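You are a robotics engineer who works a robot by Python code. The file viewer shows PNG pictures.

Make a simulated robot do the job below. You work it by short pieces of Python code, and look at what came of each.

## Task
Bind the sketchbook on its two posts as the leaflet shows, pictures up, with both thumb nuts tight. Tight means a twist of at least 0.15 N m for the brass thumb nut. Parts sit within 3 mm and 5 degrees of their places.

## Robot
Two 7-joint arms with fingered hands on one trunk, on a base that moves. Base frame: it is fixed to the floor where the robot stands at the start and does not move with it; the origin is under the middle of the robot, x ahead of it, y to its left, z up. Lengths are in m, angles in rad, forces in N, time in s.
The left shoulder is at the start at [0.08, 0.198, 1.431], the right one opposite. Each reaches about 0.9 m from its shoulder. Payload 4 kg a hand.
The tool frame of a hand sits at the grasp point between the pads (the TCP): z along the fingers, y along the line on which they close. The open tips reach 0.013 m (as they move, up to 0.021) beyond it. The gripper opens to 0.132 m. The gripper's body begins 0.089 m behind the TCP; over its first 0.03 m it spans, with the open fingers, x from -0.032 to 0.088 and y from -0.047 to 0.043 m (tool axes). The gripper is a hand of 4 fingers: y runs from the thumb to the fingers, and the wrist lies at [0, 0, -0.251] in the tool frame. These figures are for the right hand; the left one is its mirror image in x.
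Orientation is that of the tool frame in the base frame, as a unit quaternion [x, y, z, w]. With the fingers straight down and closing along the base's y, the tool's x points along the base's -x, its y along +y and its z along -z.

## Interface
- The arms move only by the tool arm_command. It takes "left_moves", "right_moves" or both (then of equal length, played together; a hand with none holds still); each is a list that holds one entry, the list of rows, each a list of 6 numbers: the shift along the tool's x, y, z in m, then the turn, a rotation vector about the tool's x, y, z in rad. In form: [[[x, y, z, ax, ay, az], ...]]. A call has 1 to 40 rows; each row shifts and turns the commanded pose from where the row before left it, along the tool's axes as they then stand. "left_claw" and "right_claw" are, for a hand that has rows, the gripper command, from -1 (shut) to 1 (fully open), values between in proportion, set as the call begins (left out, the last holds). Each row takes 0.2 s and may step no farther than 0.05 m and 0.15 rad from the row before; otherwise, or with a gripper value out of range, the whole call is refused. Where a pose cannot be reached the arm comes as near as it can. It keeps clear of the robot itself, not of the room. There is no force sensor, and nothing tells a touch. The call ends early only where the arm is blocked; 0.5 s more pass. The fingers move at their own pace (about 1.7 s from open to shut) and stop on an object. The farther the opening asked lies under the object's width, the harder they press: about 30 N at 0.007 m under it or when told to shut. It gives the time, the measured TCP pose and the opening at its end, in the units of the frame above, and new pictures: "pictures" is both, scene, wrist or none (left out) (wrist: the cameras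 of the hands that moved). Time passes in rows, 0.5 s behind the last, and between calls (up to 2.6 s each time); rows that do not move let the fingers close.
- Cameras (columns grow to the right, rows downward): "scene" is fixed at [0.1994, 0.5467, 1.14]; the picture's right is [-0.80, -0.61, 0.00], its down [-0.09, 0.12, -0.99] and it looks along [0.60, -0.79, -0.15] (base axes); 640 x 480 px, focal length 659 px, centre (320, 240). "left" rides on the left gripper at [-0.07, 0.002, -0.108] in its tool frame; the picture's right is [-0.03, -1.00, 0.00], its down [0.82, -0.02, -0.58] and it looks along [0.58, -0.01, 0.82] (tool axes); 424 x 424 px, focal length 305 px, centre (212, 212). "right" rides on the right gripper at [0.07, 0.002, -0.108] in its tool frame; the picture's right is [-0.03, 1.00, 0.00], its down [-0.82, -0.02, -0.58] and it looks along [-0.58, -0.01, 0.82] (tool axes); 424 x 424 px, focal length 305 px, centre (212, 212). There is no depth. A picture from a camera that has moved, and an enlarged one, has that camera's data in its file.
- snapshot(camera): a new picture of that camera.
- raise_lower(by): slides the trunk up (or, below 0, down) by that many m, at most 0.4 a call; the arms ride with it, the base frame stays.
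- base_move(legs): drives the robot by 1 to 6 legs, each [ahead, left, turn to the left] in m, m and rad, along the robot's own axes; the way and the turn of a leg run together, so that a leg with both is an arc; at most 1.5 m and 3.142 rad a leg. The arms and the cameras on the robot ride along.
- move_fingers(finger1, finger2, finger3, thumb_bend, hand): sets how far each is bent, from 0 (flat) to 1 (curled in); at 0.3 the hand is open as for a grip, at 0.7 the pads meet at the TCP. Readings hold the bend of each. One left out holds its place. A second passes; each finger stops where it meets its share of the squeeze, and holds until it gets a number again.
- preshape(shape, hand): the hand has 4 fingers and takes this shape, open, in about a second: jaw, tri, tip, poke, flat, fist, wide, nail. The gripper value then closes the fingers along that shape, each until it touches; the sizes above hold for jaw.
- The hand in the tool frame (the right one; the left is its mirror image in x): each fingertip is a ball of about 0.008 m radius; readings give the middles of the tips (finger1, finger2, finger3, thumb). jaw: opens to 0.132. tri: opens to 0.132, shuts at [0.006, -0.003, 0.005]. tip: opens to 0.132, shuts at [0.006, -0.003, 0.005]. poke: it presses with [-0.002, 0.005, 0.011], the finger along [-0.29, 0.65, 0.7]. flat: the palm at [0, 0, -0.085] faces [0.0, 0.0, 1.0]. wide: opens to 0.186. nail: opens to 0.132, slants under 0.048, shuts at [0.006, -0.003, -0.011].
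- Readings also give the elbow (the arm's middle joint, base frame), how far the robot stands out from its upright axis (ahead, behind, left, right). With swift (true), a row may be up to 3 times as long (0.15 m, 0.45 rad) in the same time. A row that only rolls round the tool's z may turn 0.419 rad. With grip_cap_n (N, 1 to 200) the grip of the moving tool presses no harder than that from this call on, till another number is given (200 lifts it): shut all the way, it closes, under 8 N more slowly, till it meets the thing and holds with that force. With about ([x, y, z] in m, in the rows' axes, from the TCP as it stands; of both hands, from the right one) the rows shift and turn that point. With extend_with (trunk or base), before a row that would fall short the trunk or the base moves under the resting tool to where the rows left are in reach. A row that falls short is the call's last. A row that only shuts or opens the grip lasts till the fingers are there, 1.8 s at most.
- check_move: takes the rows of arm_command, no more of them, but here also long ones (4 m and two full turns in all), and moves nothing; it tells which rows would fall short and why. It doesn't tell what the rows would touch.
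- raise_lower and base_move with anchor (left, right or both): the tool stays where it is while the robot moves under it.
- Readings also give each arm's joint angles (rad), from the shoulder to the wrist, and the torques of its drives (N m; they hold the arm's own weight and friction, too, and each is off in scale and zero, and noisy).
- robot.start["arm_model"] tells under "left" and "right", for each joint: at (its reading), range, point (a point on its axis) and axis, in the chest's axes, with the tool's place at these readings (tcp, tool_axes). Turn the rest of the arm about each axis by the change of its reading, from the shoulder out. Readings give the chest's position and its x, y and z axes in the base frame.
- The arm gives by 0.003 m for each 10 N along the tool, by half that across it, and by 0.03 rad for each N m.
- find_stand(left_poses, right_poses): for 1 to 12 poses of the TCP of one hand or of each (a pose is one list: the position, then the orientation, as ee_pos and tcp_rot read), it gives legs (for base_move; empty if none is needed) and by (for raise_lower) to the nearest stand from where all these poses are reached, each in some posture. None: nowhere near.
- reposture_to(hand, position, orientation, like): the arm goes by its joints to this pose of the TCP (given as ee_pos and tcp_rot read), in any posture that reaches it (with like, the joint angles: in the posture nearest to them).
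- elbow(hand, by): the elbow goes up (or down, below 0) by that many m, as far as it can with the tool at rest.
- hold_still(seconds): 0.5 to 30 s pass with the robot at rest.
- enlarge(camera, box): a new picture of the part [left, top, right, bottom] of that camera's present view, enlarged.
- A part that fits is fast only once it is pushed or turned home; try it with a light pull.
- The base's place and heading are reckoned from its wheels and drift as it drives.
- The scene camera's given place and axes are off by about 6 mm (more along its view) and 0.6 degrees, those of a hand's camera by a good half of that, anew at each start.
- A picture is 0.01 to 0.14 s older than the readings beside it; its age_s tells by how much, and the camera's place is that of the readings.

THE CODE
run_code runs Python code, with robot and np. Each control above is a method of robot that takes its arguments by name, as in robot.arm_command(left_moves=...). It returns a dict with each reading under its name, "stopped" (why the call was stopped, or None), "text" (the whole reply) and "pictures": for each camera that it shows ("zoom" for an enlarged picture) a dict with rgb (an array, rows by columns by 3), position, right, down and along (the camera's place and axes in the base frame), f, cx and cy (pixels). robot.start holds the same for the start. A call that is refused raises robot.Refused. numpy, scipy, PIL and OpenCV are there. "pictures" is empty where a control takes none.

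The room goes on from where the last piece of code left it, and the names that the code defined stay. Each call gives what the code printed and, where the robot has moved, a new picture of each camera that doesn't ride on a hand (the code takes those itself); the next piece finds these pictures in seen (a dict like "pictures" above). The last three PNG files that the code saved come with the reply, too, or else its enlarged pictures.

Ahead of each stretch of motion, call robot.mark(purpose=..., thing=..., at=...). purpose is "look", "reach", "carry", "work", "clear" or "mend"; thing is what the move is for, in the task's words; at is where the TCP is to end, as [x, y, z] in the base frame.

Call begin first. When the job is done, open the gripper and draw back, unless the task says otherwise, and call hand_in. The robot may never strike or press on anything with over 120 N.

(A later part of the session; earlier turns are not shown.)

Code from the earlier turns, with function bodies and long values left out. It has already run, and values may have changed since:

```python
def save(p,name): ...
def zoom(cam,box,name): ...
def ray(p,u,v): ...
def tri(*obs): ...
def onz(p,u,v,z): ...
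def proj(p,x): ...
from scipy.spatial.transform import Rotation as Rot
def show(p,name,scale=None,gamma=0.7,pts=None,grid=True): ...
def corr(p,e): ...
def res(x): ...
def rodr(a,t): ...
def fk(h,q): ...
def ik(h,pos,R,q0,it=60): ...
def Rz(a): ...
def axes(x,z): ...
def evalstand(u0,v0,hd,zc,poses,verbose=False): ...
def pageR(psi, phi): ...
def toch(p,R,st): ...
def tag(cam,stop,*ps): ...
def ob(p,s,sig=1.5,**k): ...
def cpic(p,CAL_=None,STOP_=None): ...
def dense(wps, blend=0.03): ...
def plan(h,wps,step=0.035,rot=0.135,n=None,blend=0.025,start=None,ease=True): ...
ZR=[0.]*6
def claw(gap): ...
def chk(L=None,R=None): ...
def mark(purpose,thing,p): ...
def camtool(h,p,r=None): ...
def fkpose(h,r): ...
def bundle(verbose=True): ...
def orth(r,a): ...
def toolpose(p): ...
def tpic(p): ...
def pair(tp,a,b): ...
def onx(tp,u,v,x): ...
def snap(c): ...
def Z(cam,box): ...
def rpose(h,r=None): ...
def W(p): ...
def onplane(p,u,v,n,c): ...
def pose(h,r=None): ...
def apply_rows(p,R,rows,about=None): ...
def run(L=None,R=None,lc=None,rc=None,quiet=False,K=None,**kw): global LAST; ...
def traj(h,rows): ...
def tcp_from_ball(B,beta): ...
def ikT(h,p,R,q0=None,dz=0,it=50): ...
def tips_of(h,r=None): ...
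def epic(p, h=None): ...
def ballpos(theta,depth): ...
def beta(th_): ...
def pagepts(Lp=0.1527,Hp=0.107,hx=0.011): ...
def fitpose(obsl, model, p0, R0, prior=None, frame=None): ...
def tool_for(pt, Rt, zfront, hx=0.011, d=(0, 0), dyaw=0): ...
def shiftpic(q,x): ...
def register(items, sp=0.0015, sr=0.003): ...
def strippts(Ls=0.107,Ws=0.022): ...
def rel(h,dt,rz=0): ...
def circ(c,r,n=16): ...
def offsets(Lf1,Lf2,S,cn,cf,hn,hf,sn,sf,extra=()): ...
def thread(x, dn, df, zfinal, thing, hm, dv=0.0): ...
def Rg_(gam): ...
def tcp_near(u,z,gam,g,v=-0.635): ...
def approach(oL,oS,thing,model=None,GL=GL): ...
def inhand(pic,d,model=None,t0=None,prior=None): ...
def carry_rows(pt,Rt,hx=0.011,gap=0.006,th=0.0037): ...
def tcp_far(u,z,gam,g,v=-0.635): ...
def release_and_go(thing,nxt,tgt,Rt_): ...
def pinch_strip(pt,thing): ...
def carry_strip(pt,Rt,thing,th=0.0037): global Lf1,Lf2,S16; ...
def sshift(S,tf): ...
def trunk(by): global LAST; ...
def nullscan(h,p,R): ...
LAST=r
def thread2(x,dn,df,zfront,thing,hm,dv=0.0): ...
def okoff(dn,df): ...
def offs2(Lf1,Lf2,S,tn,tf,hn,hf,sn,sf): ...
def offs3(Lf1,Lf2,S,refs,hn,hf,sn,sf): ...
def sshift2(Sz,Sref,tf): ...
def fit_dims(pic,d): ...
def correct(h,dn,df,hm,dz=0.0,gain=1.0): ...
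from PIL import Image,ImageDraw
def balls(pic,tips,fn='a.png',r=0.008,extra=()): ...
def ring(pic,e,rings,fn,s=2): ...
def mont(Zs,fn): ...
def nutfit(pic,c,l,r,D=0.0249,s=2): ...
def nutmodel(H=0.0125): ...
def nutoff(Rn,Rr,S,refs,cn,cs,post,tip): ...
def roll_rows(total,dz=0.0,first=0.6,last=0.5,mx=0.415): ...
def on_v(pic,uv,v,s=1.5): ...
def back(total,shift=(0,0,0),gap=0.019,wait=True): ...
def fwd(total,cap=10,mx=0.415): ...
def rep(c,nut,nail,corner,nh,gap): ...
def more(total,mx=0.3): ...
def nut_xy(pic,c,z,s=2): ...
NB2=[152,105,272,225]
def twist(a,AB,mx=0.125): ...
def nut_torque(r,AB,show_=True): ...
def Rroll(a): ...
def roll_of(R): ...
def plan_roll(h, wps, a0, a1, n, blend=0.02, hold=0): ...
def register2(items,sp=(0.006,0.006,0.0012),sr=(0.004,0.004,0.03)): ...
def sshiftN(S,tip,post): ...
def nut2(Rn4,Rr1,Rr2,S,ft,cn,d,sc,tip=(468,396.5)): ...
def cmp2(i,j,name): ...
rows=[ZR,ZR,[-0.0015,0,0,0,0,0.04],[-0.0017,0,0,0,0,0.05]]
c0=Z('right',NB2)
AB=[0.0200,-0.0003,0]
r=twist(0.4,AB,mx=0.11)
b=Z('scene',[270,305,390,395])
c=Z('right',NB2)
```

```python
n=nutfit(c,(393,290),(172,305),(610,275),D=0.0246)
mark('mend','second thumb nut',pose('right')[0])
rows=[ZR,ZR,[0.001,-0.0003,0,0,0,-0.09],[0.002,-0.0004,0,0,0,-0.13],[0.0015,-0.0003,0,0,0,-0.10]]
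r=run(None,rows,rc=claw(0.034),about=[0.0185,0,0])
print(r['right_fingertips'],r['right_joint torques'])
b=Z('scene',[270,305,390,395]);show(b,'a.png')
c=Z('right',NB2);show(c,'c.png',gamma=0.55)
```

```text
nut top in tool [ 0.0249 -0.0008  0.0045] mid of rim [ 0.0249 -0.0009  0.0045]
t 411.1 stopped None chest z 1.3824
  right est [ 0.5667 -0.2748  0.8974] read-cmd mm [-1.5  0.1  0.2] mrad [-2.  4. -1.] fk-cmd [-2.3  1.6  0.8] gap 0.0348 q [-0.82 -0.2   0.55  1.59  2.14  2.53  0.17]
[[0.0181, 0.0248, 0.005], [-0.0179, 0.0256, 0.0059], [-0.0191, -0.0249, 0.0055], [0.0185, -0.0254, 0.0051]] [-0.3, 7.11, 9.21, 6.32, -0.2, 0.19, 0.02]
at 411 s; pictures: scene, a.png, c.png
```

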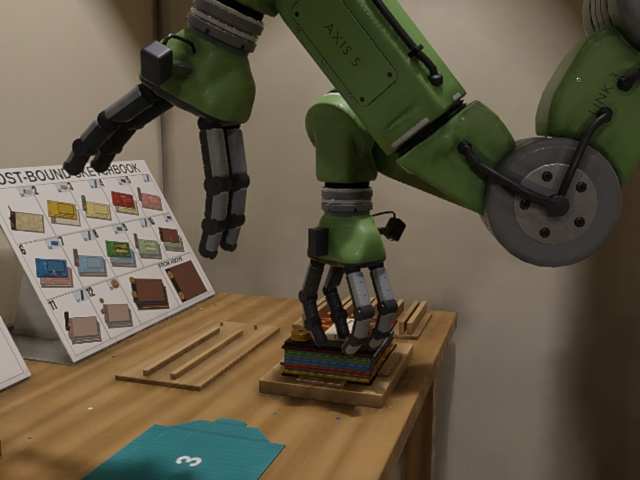

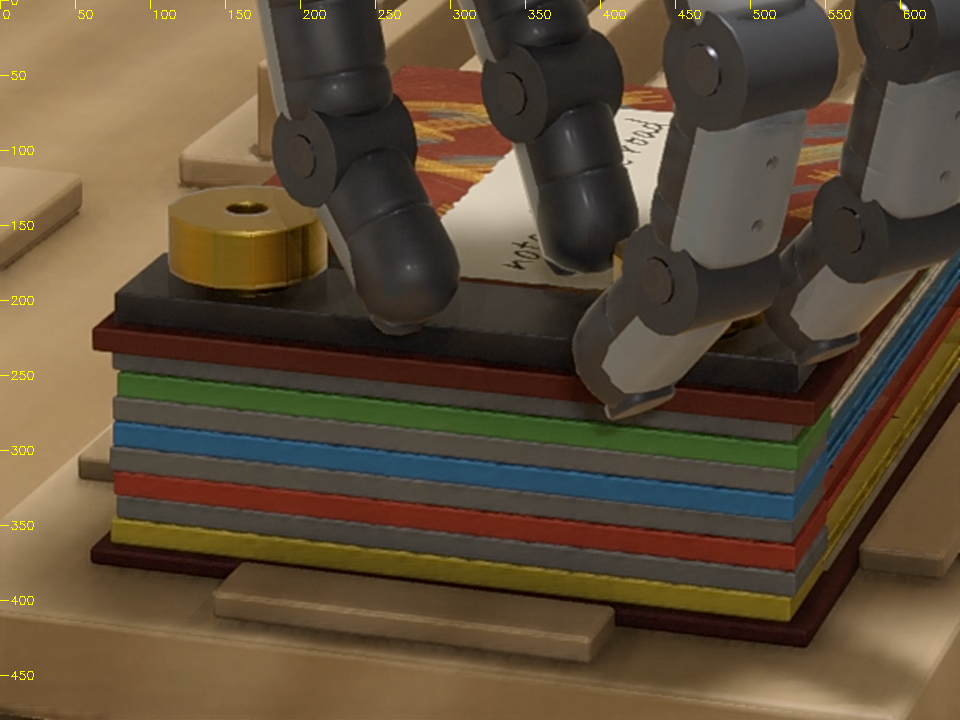

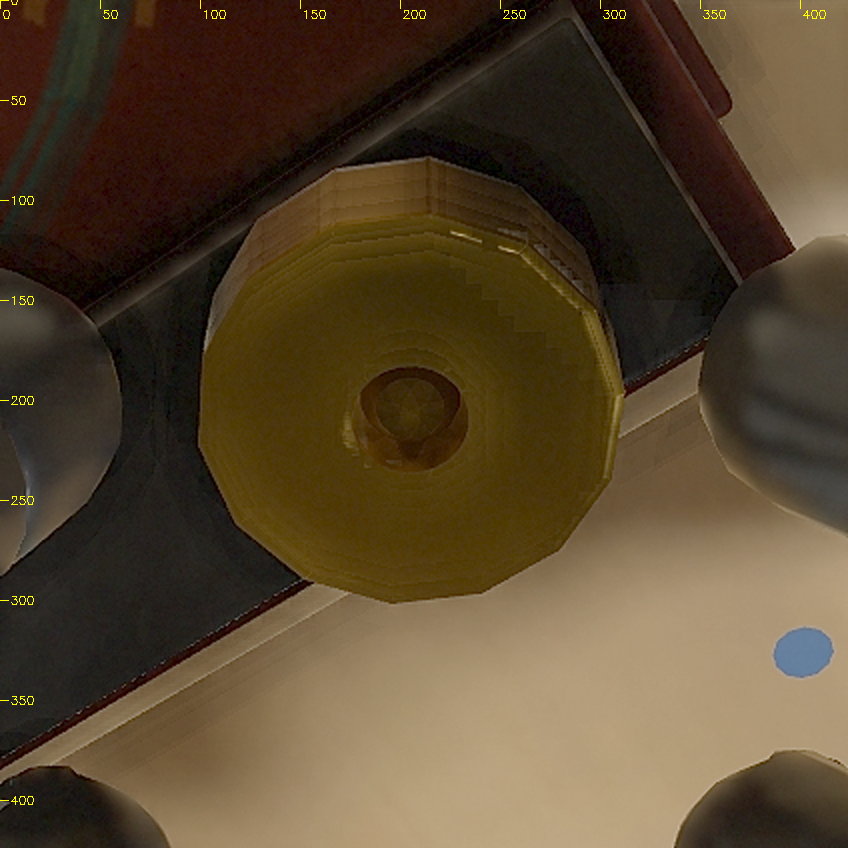

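```python
n=nutfit(c,(410,418),(199,440),(623,396),D=0.0246)
mark('work','second thumb nut',pose('right')[0])
r=run(None,[ZR,ZR],rc=claw(0.010),grip_cap_n=36)
print(r['right_fingertips'],r['right_joint torques'])
AB=[0.0178,0,0]
c0=Z('right',NB2);show(c0,'a.png',gamma=0.55)
r=twist(0.35,AB,mx=0.11);nut_torque(r,AB)
b=Z('scene',[270,305,390,395]);show(b,'b.png')
c=Z('right',NB2);show(c,'c.png',gamma=0.55)
```

```text
nut top in tool [ 0.0175 -0.      0.0035] mid of rim [ 0.0175 -0.0001  0.0035]
t 412.2 stopped None chest z 1.3817
  right est [ 0.5666 -0.2744  0.897 ] read-cmd mm [-0.2  1.5 -1.9] mrad [1. 2. 0.] fk-cmd [-2.1  1.  -1.7] gap 0.0203 q [-0.82 -0.2   0.55  1.59  2.14  2.52  0.17]
[[0.0177, 0.0169, 0.0041], [-0.0181, 0.0051, 0.0002], [-0.0177, -0.0051, 0.0007], [0.0175, -0.0164, 0.004]] [0.32, 7.95, 9.54, 6.9, 0.03, 0.33, 0.16]
t 413.7 stopped None chest z 1.383
  right est [ 0.5699 -0.2788  0.8971] read-cmd mm [-5.4 -1.   0.4] mrad [-3.  5. -4.] fk-cmd [-6.  -0.8  2.3] gap 0.0139 q [-0.8  -0.17  0.5   1.62  2.11  2.56  0.48]
  tips [[0.018, 0.0041, -0.0001], [-0.0186, 0.0035, -0.0012], [-0.0183, -0.0031, -0.0003], [0.0188, -0.004, -0.0016]] torques [0.76, 12.07, 11.6, 7.59, -0.51, -1.49, 0.02]
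  side force tool x,y [-10.9  -2.4] twist on nut 0.028
at 414 s; pictures: scene, a.png, b.png, c.png
```

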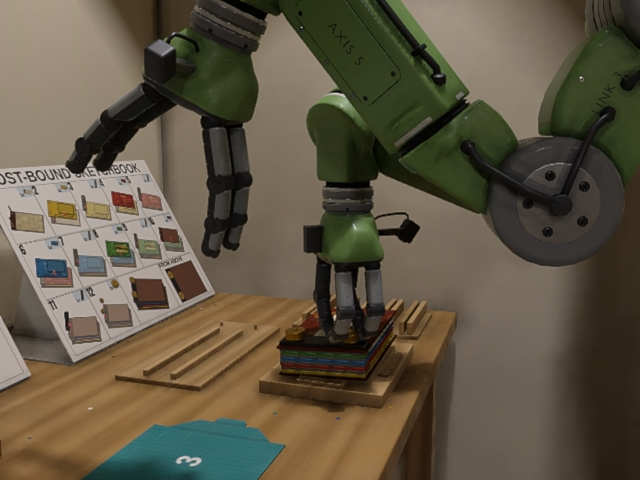

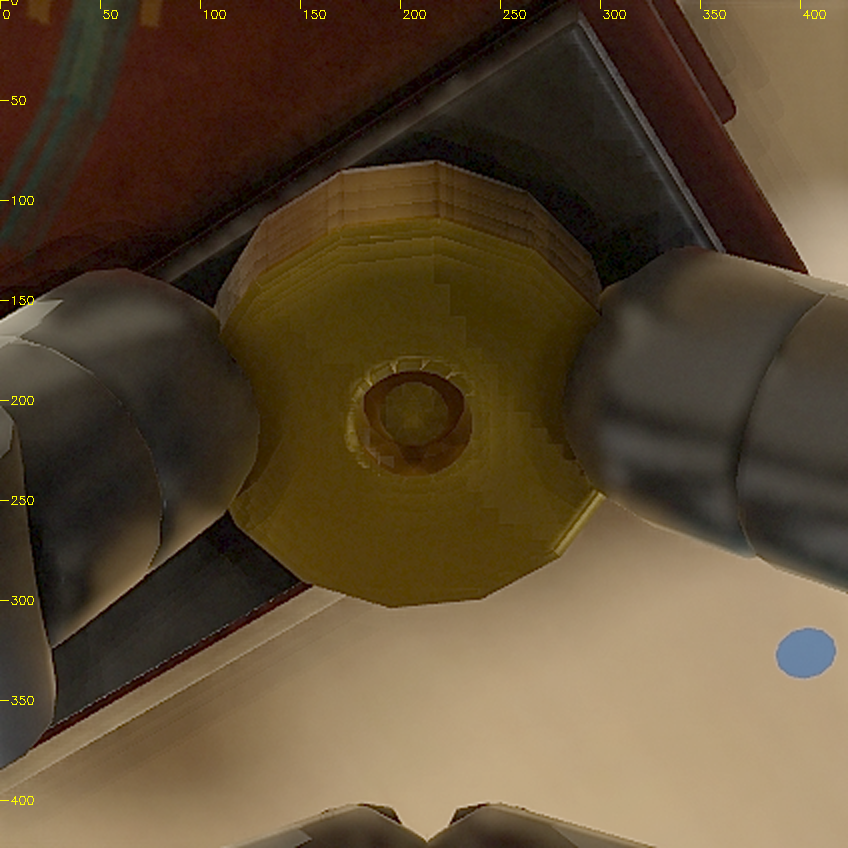

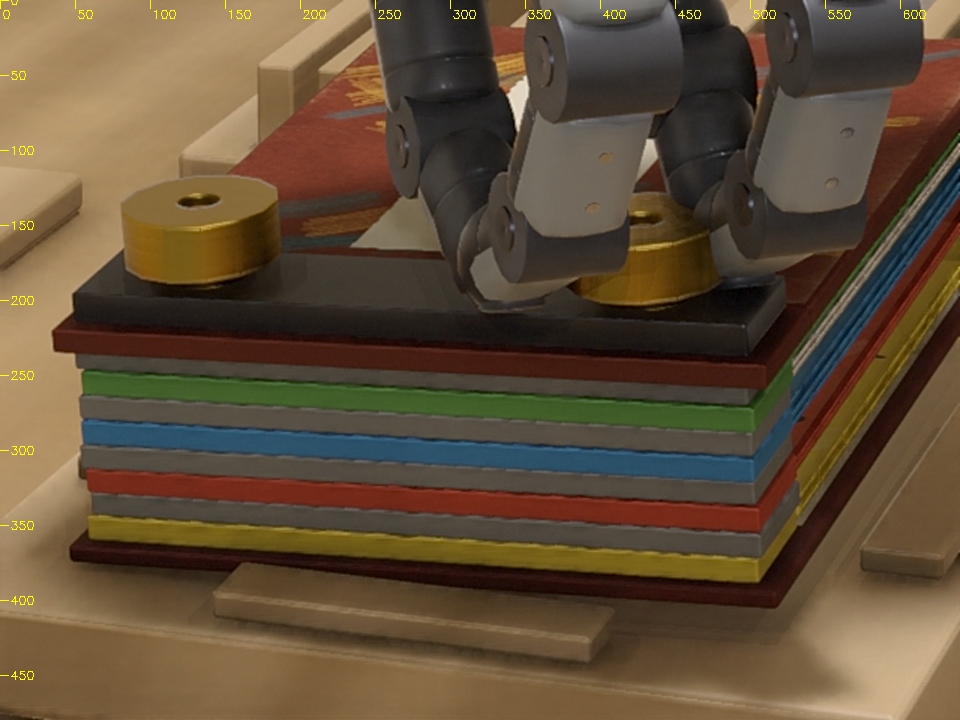

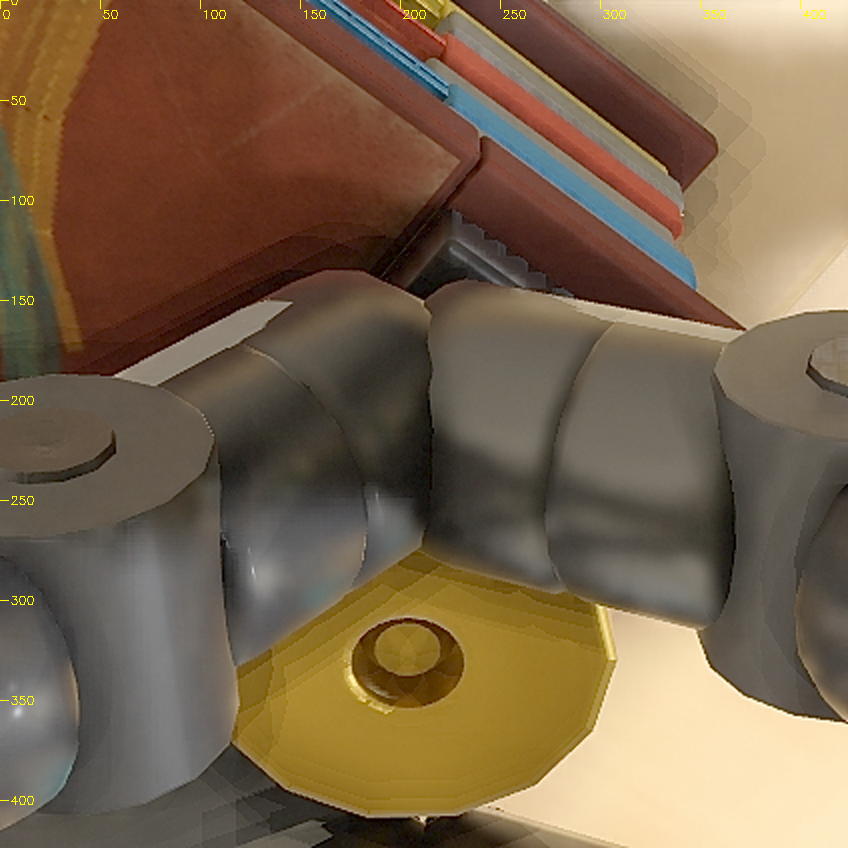

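```python
mark('mend','sketchbook',pose('right')[0]+pose('right')[1]@np.array([0.013,0,0]))
r=run(None,[[0.003,0,0,0,0,0],[0.004,0,0,0,0,0],[0.004,0,0,0,0,0],[0.002,0,0,0,0,0]],grip_cap_n=14)
nut_torque(r,[0,0,0])
b=Z('scene',[270,305,390,395]);show(b,'a.png')
r=run(None,[ZR],rc=claw(0.034))
print(r['right_fingertips'],r['right_joint torques'])
b=Z('scene',[270,305,390,395]);show(b,'b.png')
c=Z('right',[132,95,292,255]);show(c,'c.png',gamma=0.55)
```

```text
t 415.2 stopped None chest z 1.3819
  right est [ 0.5599 -0.2866  0.8967] read-cmd mm [ 0.9  0.7 -1.7] mrad [-2. -2. -0.] fk-cmd [ 0.4  1.6 -0.4] gap 0.0103 q [-0.8  -0.21  0.5   1.66  2.11  2.56  0.48]
  side force tool x,y [-1.5  0.2] twist on nut 0.035
t 416.0 stopped None chest z 1.3819
  right est [ 0.56   -0.2865  0.8964] read-cmd mm [ 0.6  0.6 -1.3] mrad [ 1. -1.  2.] fk-cmd [0.3 1.6 0.6] gap 0.0346 q [-0.8  -0.21  0.5   1.66  2.11  2.56  0.48]
[[0.0178, 0.0253, 0.0058], [-0.0178, 0.025, 0.0046], [-0.0182, -0.0243, 0.0044], [0.0181, -0.025, 0.0039]] [0.18, 7.07, 8.45, 6.2, -0.15, 0.09, 0.04]
at 416 s; pictures: scene, a.png, b.png, c.png
```

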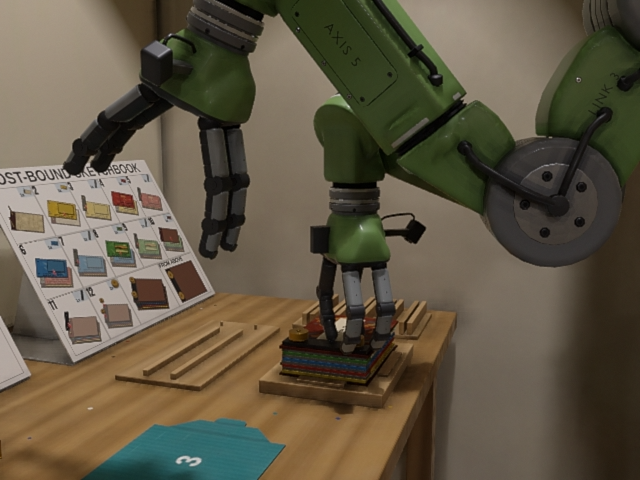

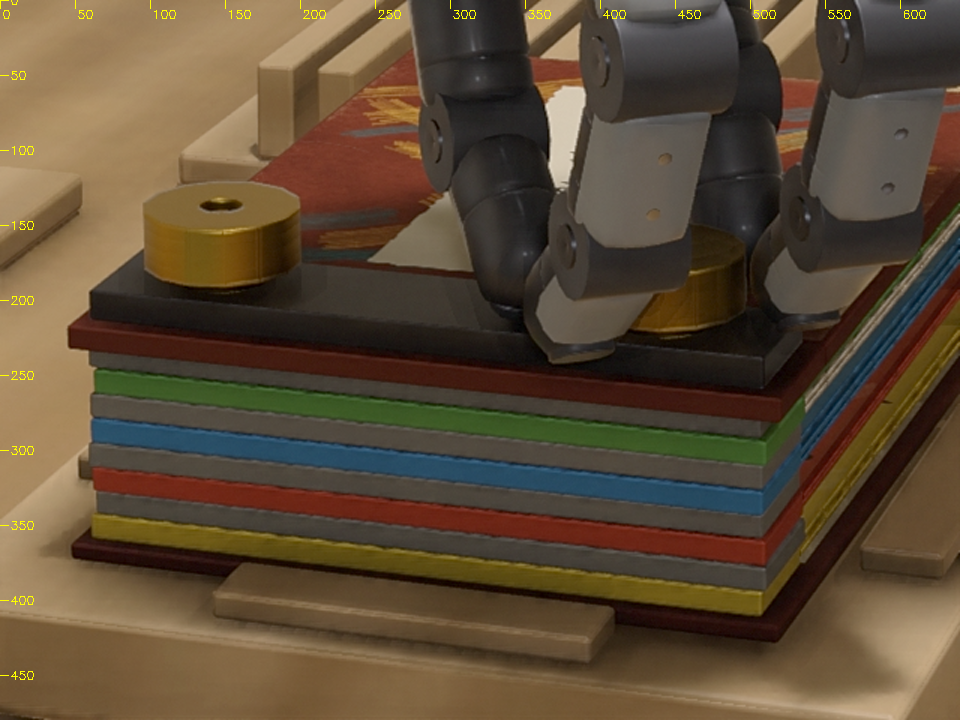

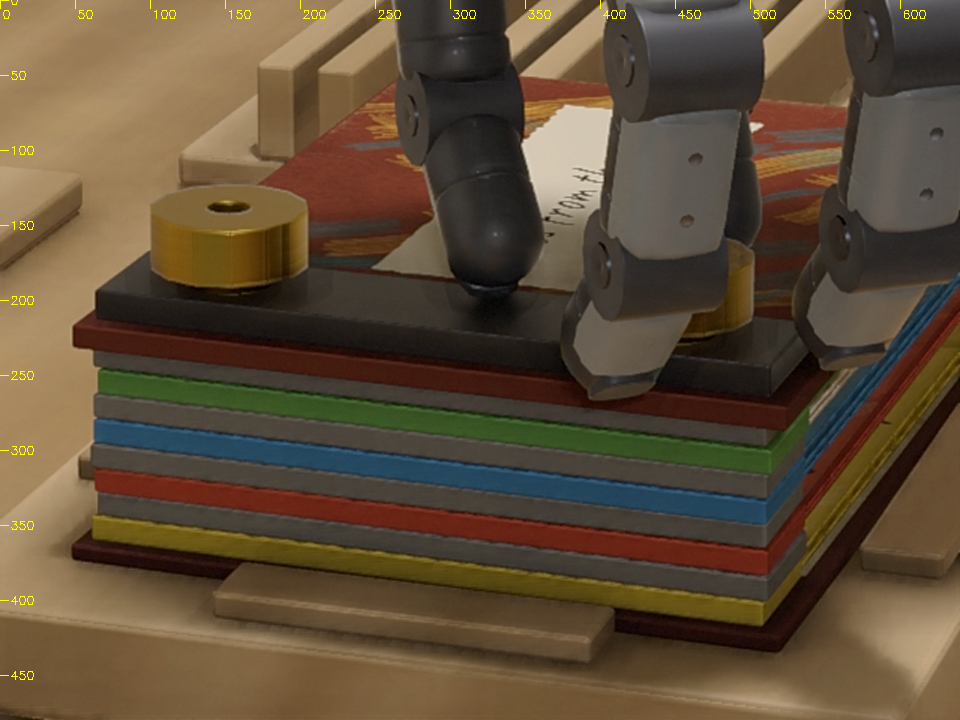

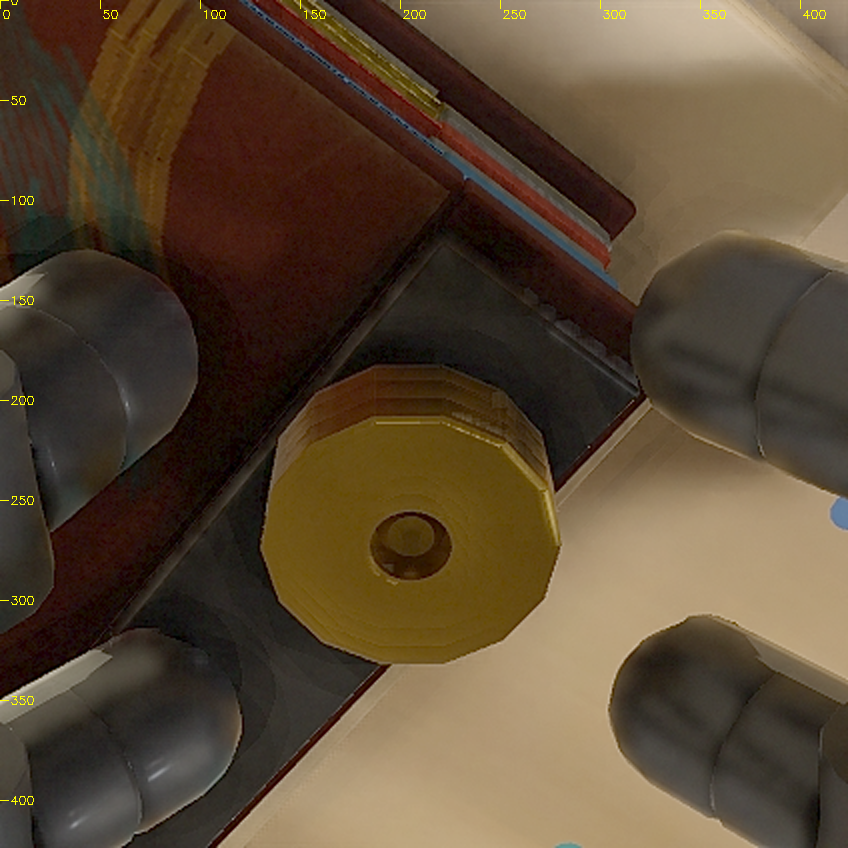

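```python
n=nutfit(c,(411,545),(261,545),(561,545),D=0.0246)
p0,R0=pose('right');NUT=p0+R0@n
R1=R0@Rot.from_rotvec([0,0,-0.23]).as_matrix()
p1=NUT-R1@np.array([0.0182,0.0003,0]);p1[2]=0.8966
mark('reach','second thumb nut',p1)
rows=plan('right',[(p1,R1)],step=0.007,rot=0.1);print(len(rows),NUT,p1)
r=run(None,rows)
c=Z('right',NB2);show(c,'c.png',gamma=0.55)
```

```text
nut top in tool [ 0.0018 -0.0007  0.0026] mid of rim [ 0.0018 -0.0007  0.0026]
4 [ 0.559  -0.2882  0.8938] [ 0.5707 -0.2742  0.8966]
t 417.4 stopped None chest z 1.3819
  right est [ 0.5707 -0.274   0.8965] read-cmd mm [ 0.2  0.7 -0.5] mrad [ 0.  1. -2.] fk-cmd [-0.5  0.2  0.8] gap 0.0347 q [-0.81 -0.18  0.53  1.59  2.13  2.53  0.28]
at 417 s; pictures: scene, c.png
```

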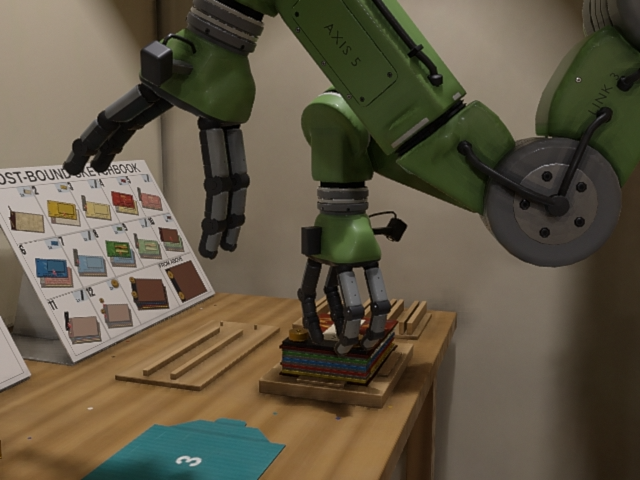

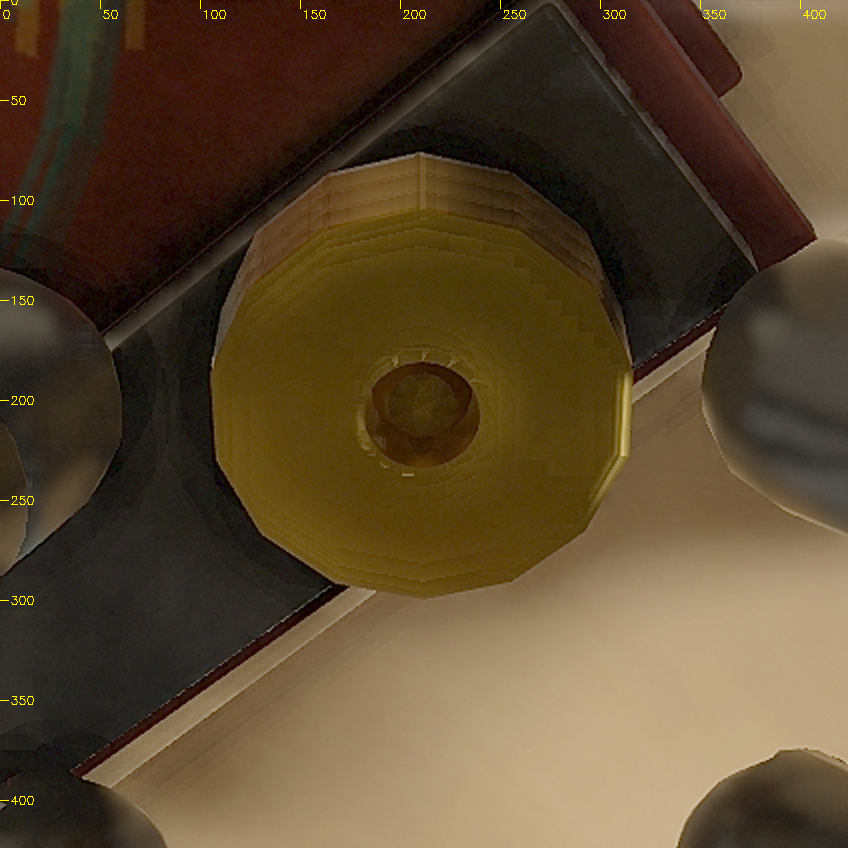

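```python
from scipy import ndimage as ndi
def nut_low(pic):
    im=pic['rgb'].astype(float);R_,G_,B_=im[...,0],im[...,1],im[...,2]
    m=(B_<0.3*R_)&(G_>0.55*R_)&(R_>8)
    m=ndi.binary_opening(m,iterations=2);lab,k=ndi.label(m)
    i=1+np.argmax(ndi.sum(m,lab,range(1,k+1)));ys,xs=np.nonzero(lab==i)
    return 2*ys.max(),2*xs[ys>ys.max()-25].mean()
print('open',nut_low(c))
def tighten(cap,steps,da=0.1,goal=0.27,AB=[0.0182,0.0003,0],pre=None,close=True):
    pics=[]
    if close:
        r=run(None,[ZR if pre is None else pre,ZR],rc=claw(0.012),grip_cap_n=cap,quiet=True);nut_torque(r,AB)
    pics.append(Z('right',NB2));y0=nut_low(pics[0])[0];print('closed',y0,LAST['right_fingertips'])
    for i in range(steps):
        r=run(None,[[0,0,0,0,0,da]],about=AB,quiet=True);w=nut_torque(r,AB)
        pics.append(Z('right',NB2));y=nut_low(pics[-1])[0];f=r['right_fingertips']
        print(i,'t',r['clock'],'q7',r['right_joint torques'][6],'low',y,'f1',f[0],'th',f[3],'free',f[1][1],f[2][1])
        if abs(y-y0)>30 or w[2]>=goal: break
    r=run(None,[ZR],rc=claw(0.034));print(r['right_fingertips'],r['right_joint torques'])
    pics.append(Z('right',NB2))
    return pics
def sheet(pics,name):
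    ims=[((p['rgb']/255.)**0.5*255).astype(np.uint8) for p in pics]
    while len(ims)%3: ims.append(np.zeros_like(ims[0]))
    Image.fromarray(np.vstack([np.hstack(ims[i:i+3]) for i in range(0,len(ims),3)])).save(name)
mark('work','second thumb nut',pose('right')[0])
cA=c
pics=tighten(24,7)
sheet([cA]+pics,'a.png')
b=Z('scene',[270,305,390,395]);show(b,'b.png')
show(pics[-1],'c.png',gamma=0.55)
```

```text
open (np.int64(598), np.float64(411.5658482142857))
  side force tool x,y [-2.7  0. ] twist on nut -0.056
closed 626 [[0.0178, 0.0176, 0.0038], [-0.0173, 0.0048, 0.0002], [-0.0183, -0.0048, 0.0003], [0.0175, -0.016, 0.0038]]
  side force tool x,y [-6.6 -1.5] twist on nut 0.021
0 t 419.2 q7 0.03 low 638 f1 [0.0178, 0.0176, 0.0038] th [0.0181, -0.0149, 0.0042] free 0.0048 -0.0048
  side force tool x,y [-8.6 -0.5] twist on nut 0.121
1 t 419.8 q7 0.15 low 648 f1 [0.0178, 0.0176, 0.0038] th [0.0181, -0.0149, 0.0042] free 0.0048 -0.0048
  side force tool x,y [-7.2 -0.4] twist on nut 0.151
2 t 420.3 q7 0.18 low 628 f1 [0.0178, 0.0176, 0.0038] th [0.0185, -0.0147, 0.0033] free 0.0048 -0.0048
  side force tool x,y [-3.4 -0.9] twist on nut 0.15
3 t 421.0 q7 0.17 low 612 f1 [0.0188, 0.0163, 0.0047] th [0.0185, -0.0147, 0.0033] free 0.0048 -0.0048
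  side force tool x,y [-4.1 -1.3] twist on nut 0.167
4 t 421.6 q7 0.18 low 608 f1 [0.0188, 0.0163, 0.0047] th [0.0174, -0.0152, 0.0046] free 0.0048 -0.0048
  side force tool x,y [-2.8 -3. ] twist on nut 0.278
5 t 422.4 q7 0.26 low 602 f1 [0.0188, 0.0163, 0.0047] th [0.0165, -0.0154, 0.0046] free 0.0048 -0.0048
t 423.9 stopped None chest z 1.3831
  right est [ 0.5767 -0.2837  0.8967] read-cmd mm [ 0.9 -1.3 -0.5] mrad [ 1. -3. -2.] fk-cmd [-0.1  0.2  1.8] gap 0.0334 q [-0.78 -0.13  0.44  1.65  2.1   2.57  0.82]
[[0.018, 0.0251, 0.0043], [-0.0179, 0.0241, 0.0049], [-0.0183, -0.0238, 0.005], [0.0181, -0.0249, 0.0047]] [0.25, 7.84, 8.65, 6.25, -0.13, 0.11, 0.04]
at 424 s; pictures: scene, a.png, b.png, c.png
```

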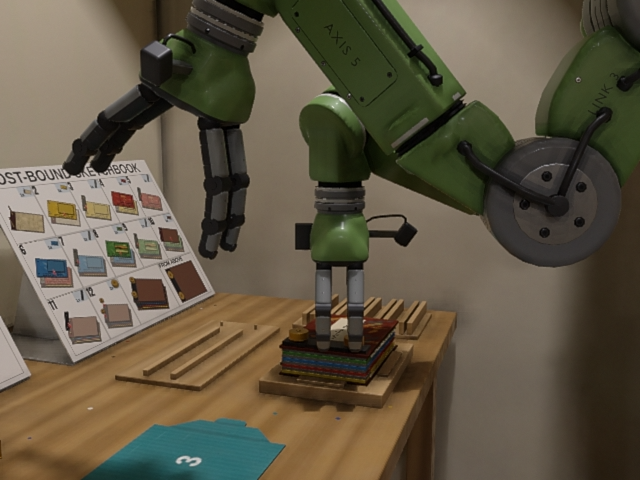

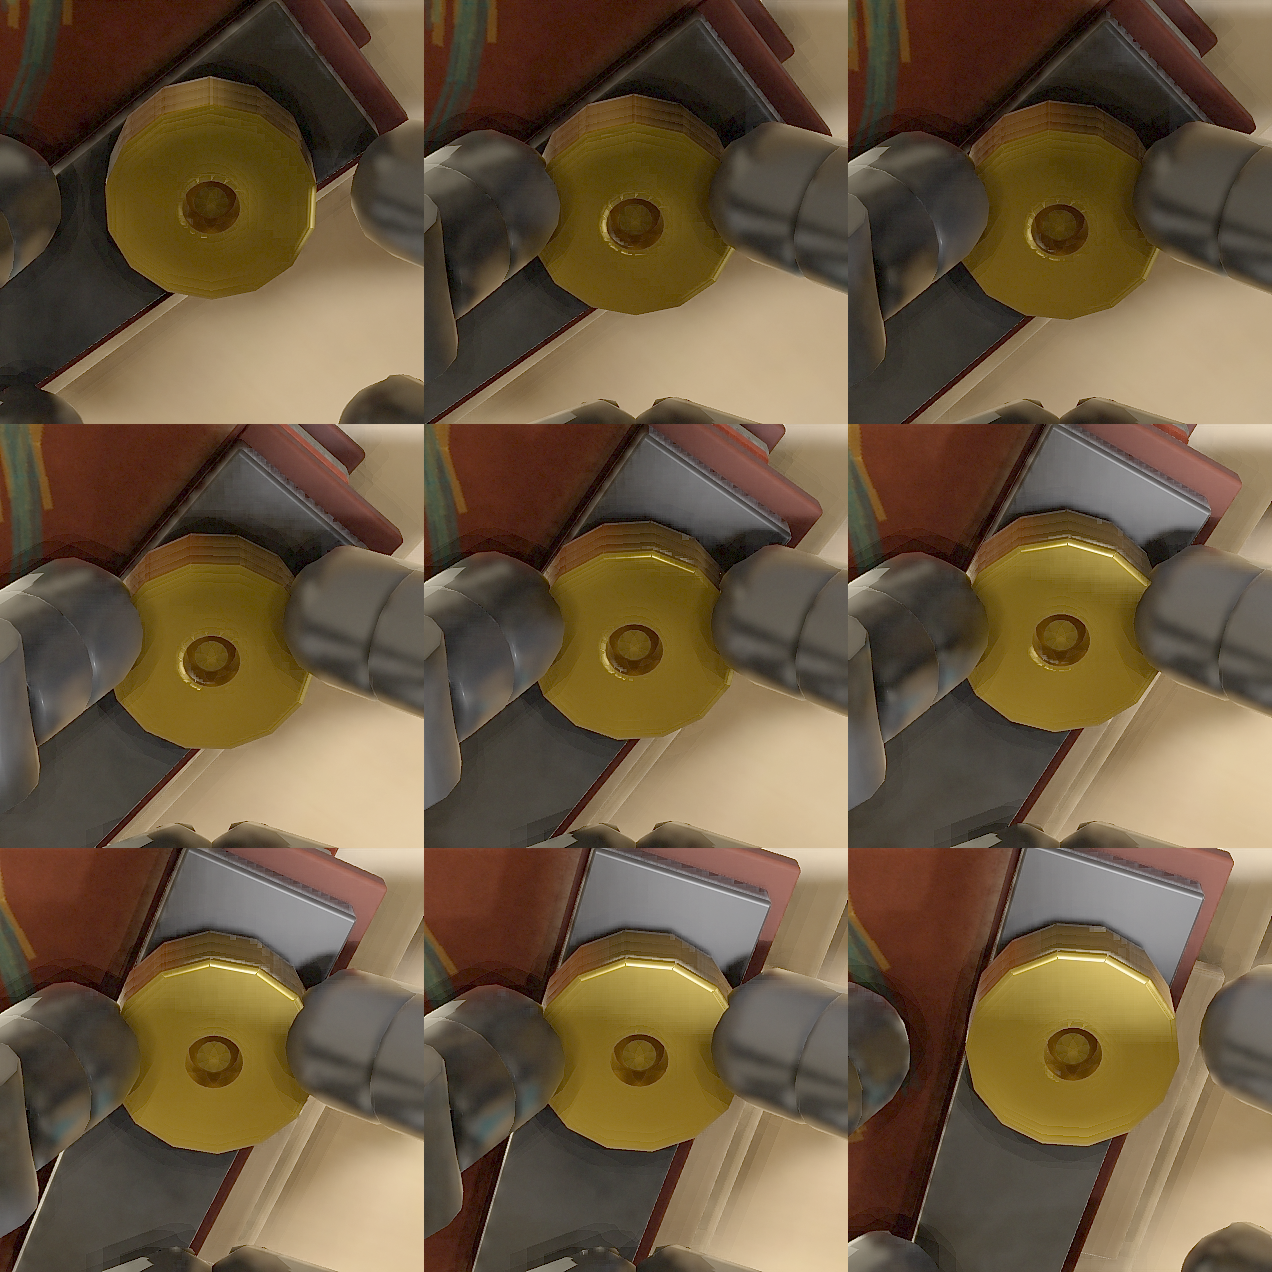

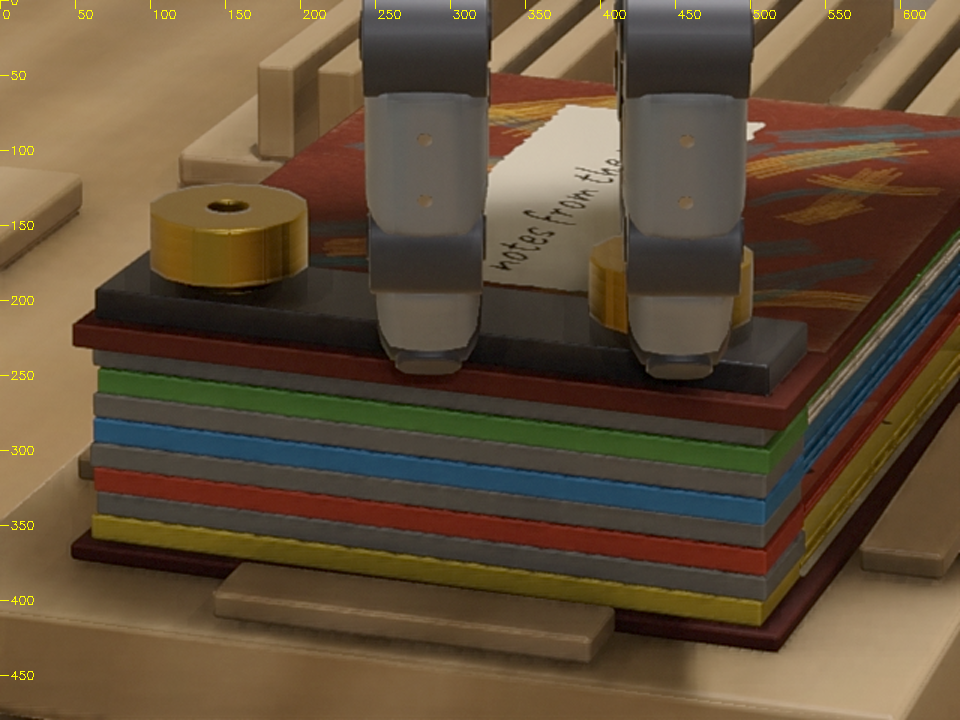

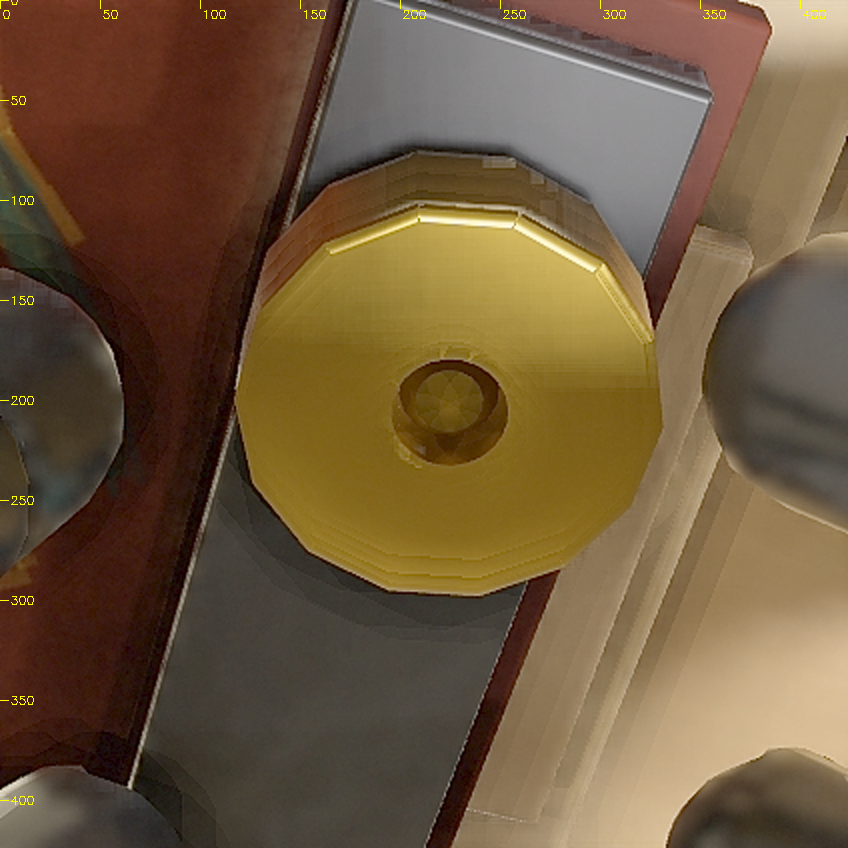

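```python
d=snap('right');show(d,'a.png',gamma=0.6)
p0,R0=pose('right');print(p0,np.degrees(np.arctan2(R0[1,0],R0[0,0])))
```

```text
[ 0.5767 -0.2837  0.8967] -163.10343668214486
at 424 s; pictures: a.png
```

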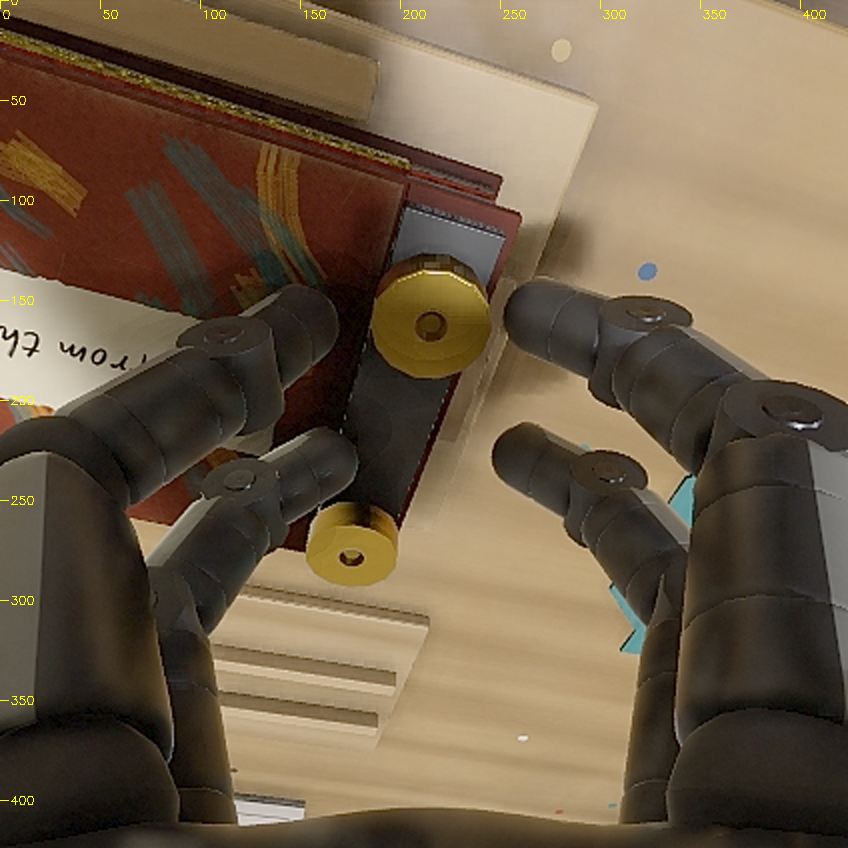

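```python
e=Z('right',[141,238,211,308]);show(e,'a.png',gamma=0.6)
```

```text
at 424 s; pictures: a.png
```

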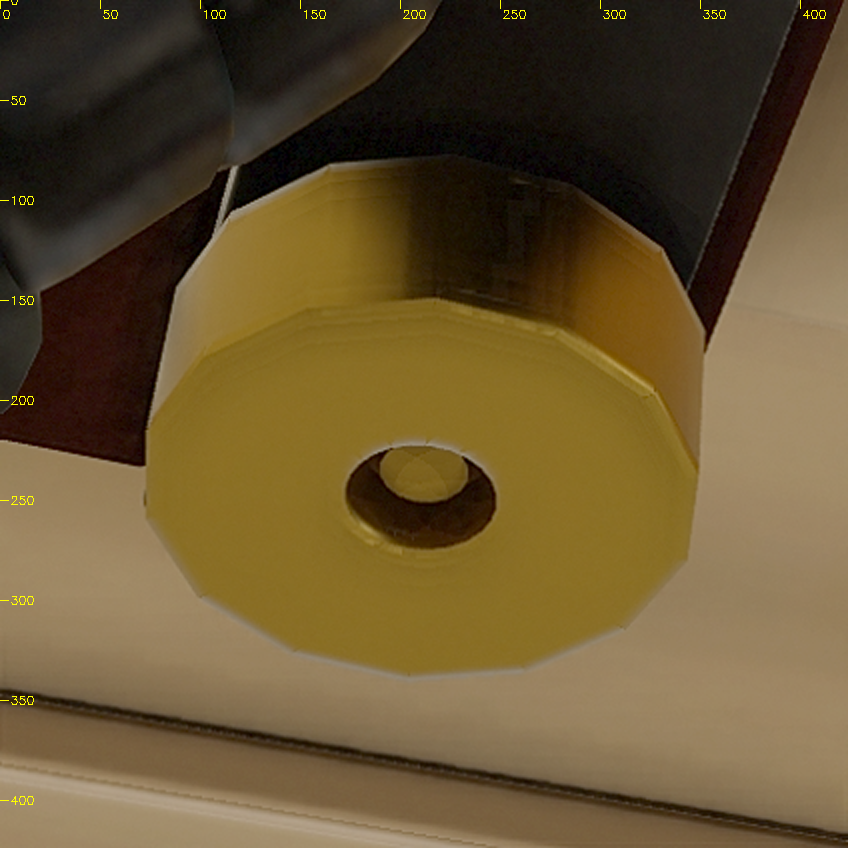

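```python
tp=tpic(e)
def onz(tp,uv,z):
    o,d_=ray(tp,uv[0]/2,uv[1]/2);return o+d_*(z-o[2])/d_[2]
V=[(435,297),(556,332),(655,392),(698,472),(687,558),(625,628),(524,668),(409,676),(294,650),(200,596),(146,516),(147,428),(203,352),(309,308)]
for z in (0.002,0.003,0.004):
    P=np.array([onz(tp,v,z) for v in V]);cen=P.mean(0);D_=P-cen
    ang=np.arctan2(D_[:,1],D_[:,0]);ph=np.angle(np.exp(14j*ang).mean())/14
    print(z,cen.round(4),np.linalg.norm(D_,axis=1).mean().round(5),ph.round(3))
nn=nutfit(pics[-1],(450,411),(236,395),(663,428),D=0.0246)
print(np.linalg.norm((onz(tp,(421,495),0.003)-nn)[:2]))
FAR=p0+R0@np.array([onz(tp,v,0.003) for v in V]).mean(0);print(FAR,p0+R0@nn)
```

```text
0.002 [-0.0482 -0.0201  0.002 ] 0.01214 0.144
0.003 [-0.0493 -0.0203  0.003 ] 0.01225 0.144
0.004 [-0.0504 -0.0204  0.004 ] 0.01236 0.144
nut top in tool [0.018  0.0023 0.0032] mid of rim [0.018  0.0023 0.0032]
0.07101621449459451
[ 0.6298 -0.2887  0.8937] [ 0.5588 -0.2868  0.8936]
at 424 s; pictures: none, as the robot has not moved
```

```python
R1=R0@Rot.from_rotvec([0,0,0.114]).as_matrix()
FAR2=np.array([0.6305,-0.2888,0])
p1=FAR2-R1@np.array([0.0186,0.0003,0]);p1[2]=0.8967
wps=[(p0+[0.002,0,0.021],R0),(p1+[-0.008,0,0.021],R1),(p1,R1)]
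rows=plan('right',wps,step=0.016,blend=0.014);print(len(rows),np.array([t[0] for t in traj('right',rows)]).round(4))
mark('reach','first thumb nut',p1)
r=run(None,rows,rc=claw(0.036))
c=Z('right',NB2);show(c,'c.png',gamma=0.55);print(nut_low(c))
b=Z('scene',[270,305,390,395]);show(b,'b.png')
```

```text
8 [[ 0.5767 -0.2837  0.8967]
 [ 0.5775 -0.2837  0.905 ]
 [ 0.5851 -0.2839  0.9159]
 [ 0.5987 -0.2844  0.9177]
 [ 0.6126 -0.2848  0.9177]
 [ 0.6265 -0.2853  0.9177]
 [ 0.6395 -0.2856  0.9134]
 [ 0.6469 -0.2857  0.9019]
 [ 0.6489 -0.2857  0.8967]]
t 426.0 stopped None chest z 1.3831
  right est [ 0.6493 -0.2858  0.8972] read-cmd mm [ 1.8 -0.3  2. ] mrad [ 3. -3. -2.] fk-cmd [-0.3  0.8  3.2] gap 0.0362 q [-0.68  0.1   0.35  1.47  2.17  2.48  0.9 ]
(np.int64(574), np.float64(404.49976733364355))
at 426 s; pictures: scene, c.png, b.png
```

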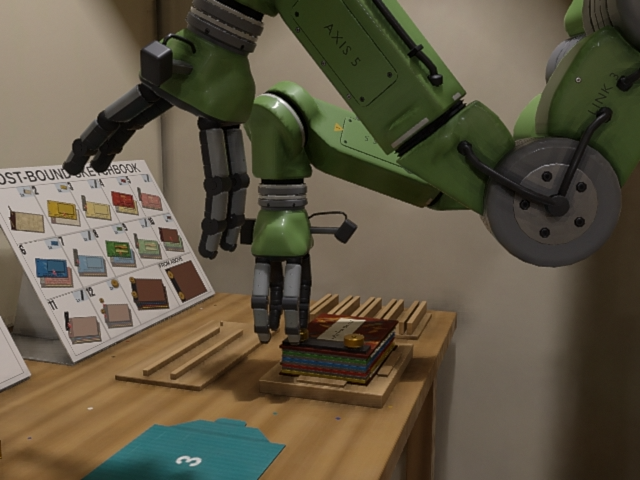

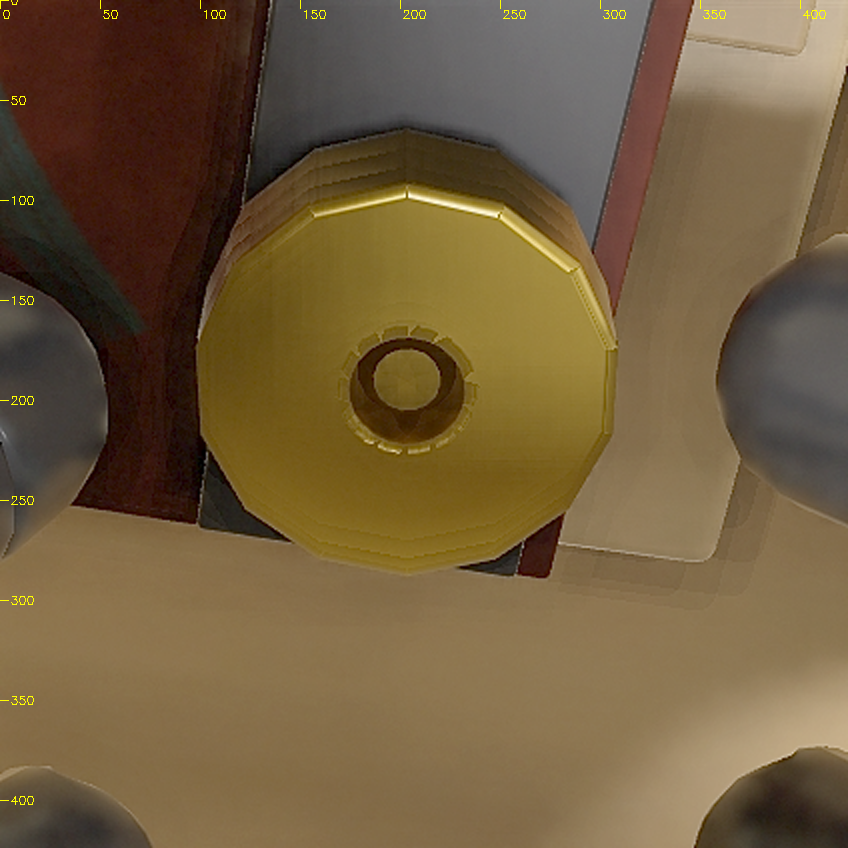

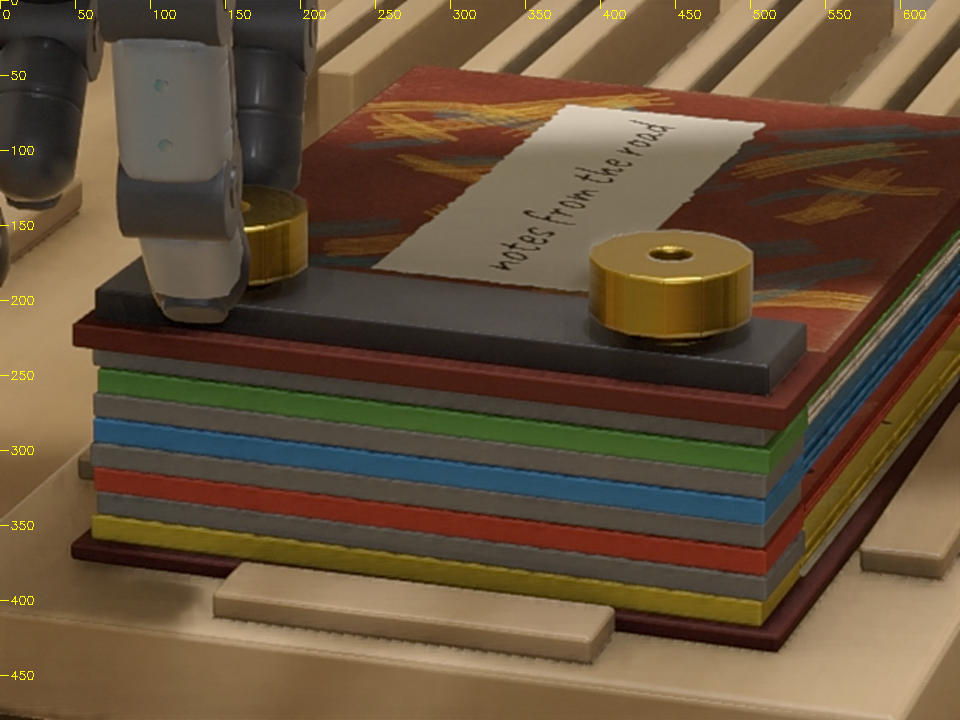

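```python
n=nutfit(c,(407,390),(199,387),(614,392),D=0.0241)
mark('work','first thumb nut',pose('right')[0])
cB=c
pics2=tighten(24,7,goal=0.25,pre=[0.0008,-0.0005,0.0007,0,0,0])
sheet([cB]+pics2,'a.png')
b=Z('scene',[270,305,390,395]);show(b,'b.png')
show(pics2[-1],'c.png',gamma=0.55)
```

```text
nut top in tool [ 0.0184 -0.0002  0.0053] mid of rim [ 0.0184 -0.0002  0.0053]
  side force tool x,y [-0.3 -0.3] twist on nut -0.0
closed 590 [[0.0182, 0.0189, 0.0048], [-0.0183, 0.015, 0.0054], [-0.0178, -0.0167, 0.0051], [0.0182, -0.0193, 0.0058]]
  side force tool x,y [-0.   0.3] twist on nut 0.079
0 t 427.7 q7 0.12 low 604 f1 [0.0174, 0.0161, 0.0032] th [0.0166, -0.0157, 0.0039] free 0.0052 -0.0048
  side force tool x,y [-0.2  1.2] twist on nut 0.173
1 t 428.2 q7 0.23 low 604 f1 [0.0174, 0.0161, 0.0032] th [0.0166, -0.0157, 0.0039] free 0.0052 -0.0048
  side force tool x,y [-2.3  1.2] twist on nut 0.203
2 t 428.8 q7 0.26 low 602 f1 [0.0178, 0.0159, 0.0044] th [0.0166, -0.0157, 0.0039] free 0.0052 -0.0048
  side force tool x,y [-1.4 -0.9] twist on nut 0.22
3 t 429.4 q7 0.24 low 604 f1 [0.0182, 0.0157, 0.004] th [0.0166, -0.0157, 0.0039] free 0.0052 -0.0048
  side force tool x,y [-1.1  0.6] twist on nut 0.253
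4 t 430.1 q7 0.3 low 600 f1 [0.0181, 0.0167, 0.0047] th [0.0186, -0.0159, 0.0047] free 0.0045 -0.0048
t 431.5 stopped None chest z 1.3821
  right est [ 0.6485 -0.2946  0.897 ] read-cmd mm [ 0.3  1.2 -0.5] mrad [ 2. -3. -6.] fk-cmd [0.2 0.7 0.1] gap 0.0352 q [-0.66  0.11  0.29  1.53  2.16  2.5   1.37]
[[0.0178, 0.0245, 0.0052], [-0.018, 0.0239, 0.0051], [-0.0186, -0.0243, 0.0052], [0.0182, -0.0248, 0.0053]] [0.31, 10.72, 9.17, 6.22, -0.11, 0.11, 0.03]
at 432 s; pictures: scene, a.png, b.png, c.png
```

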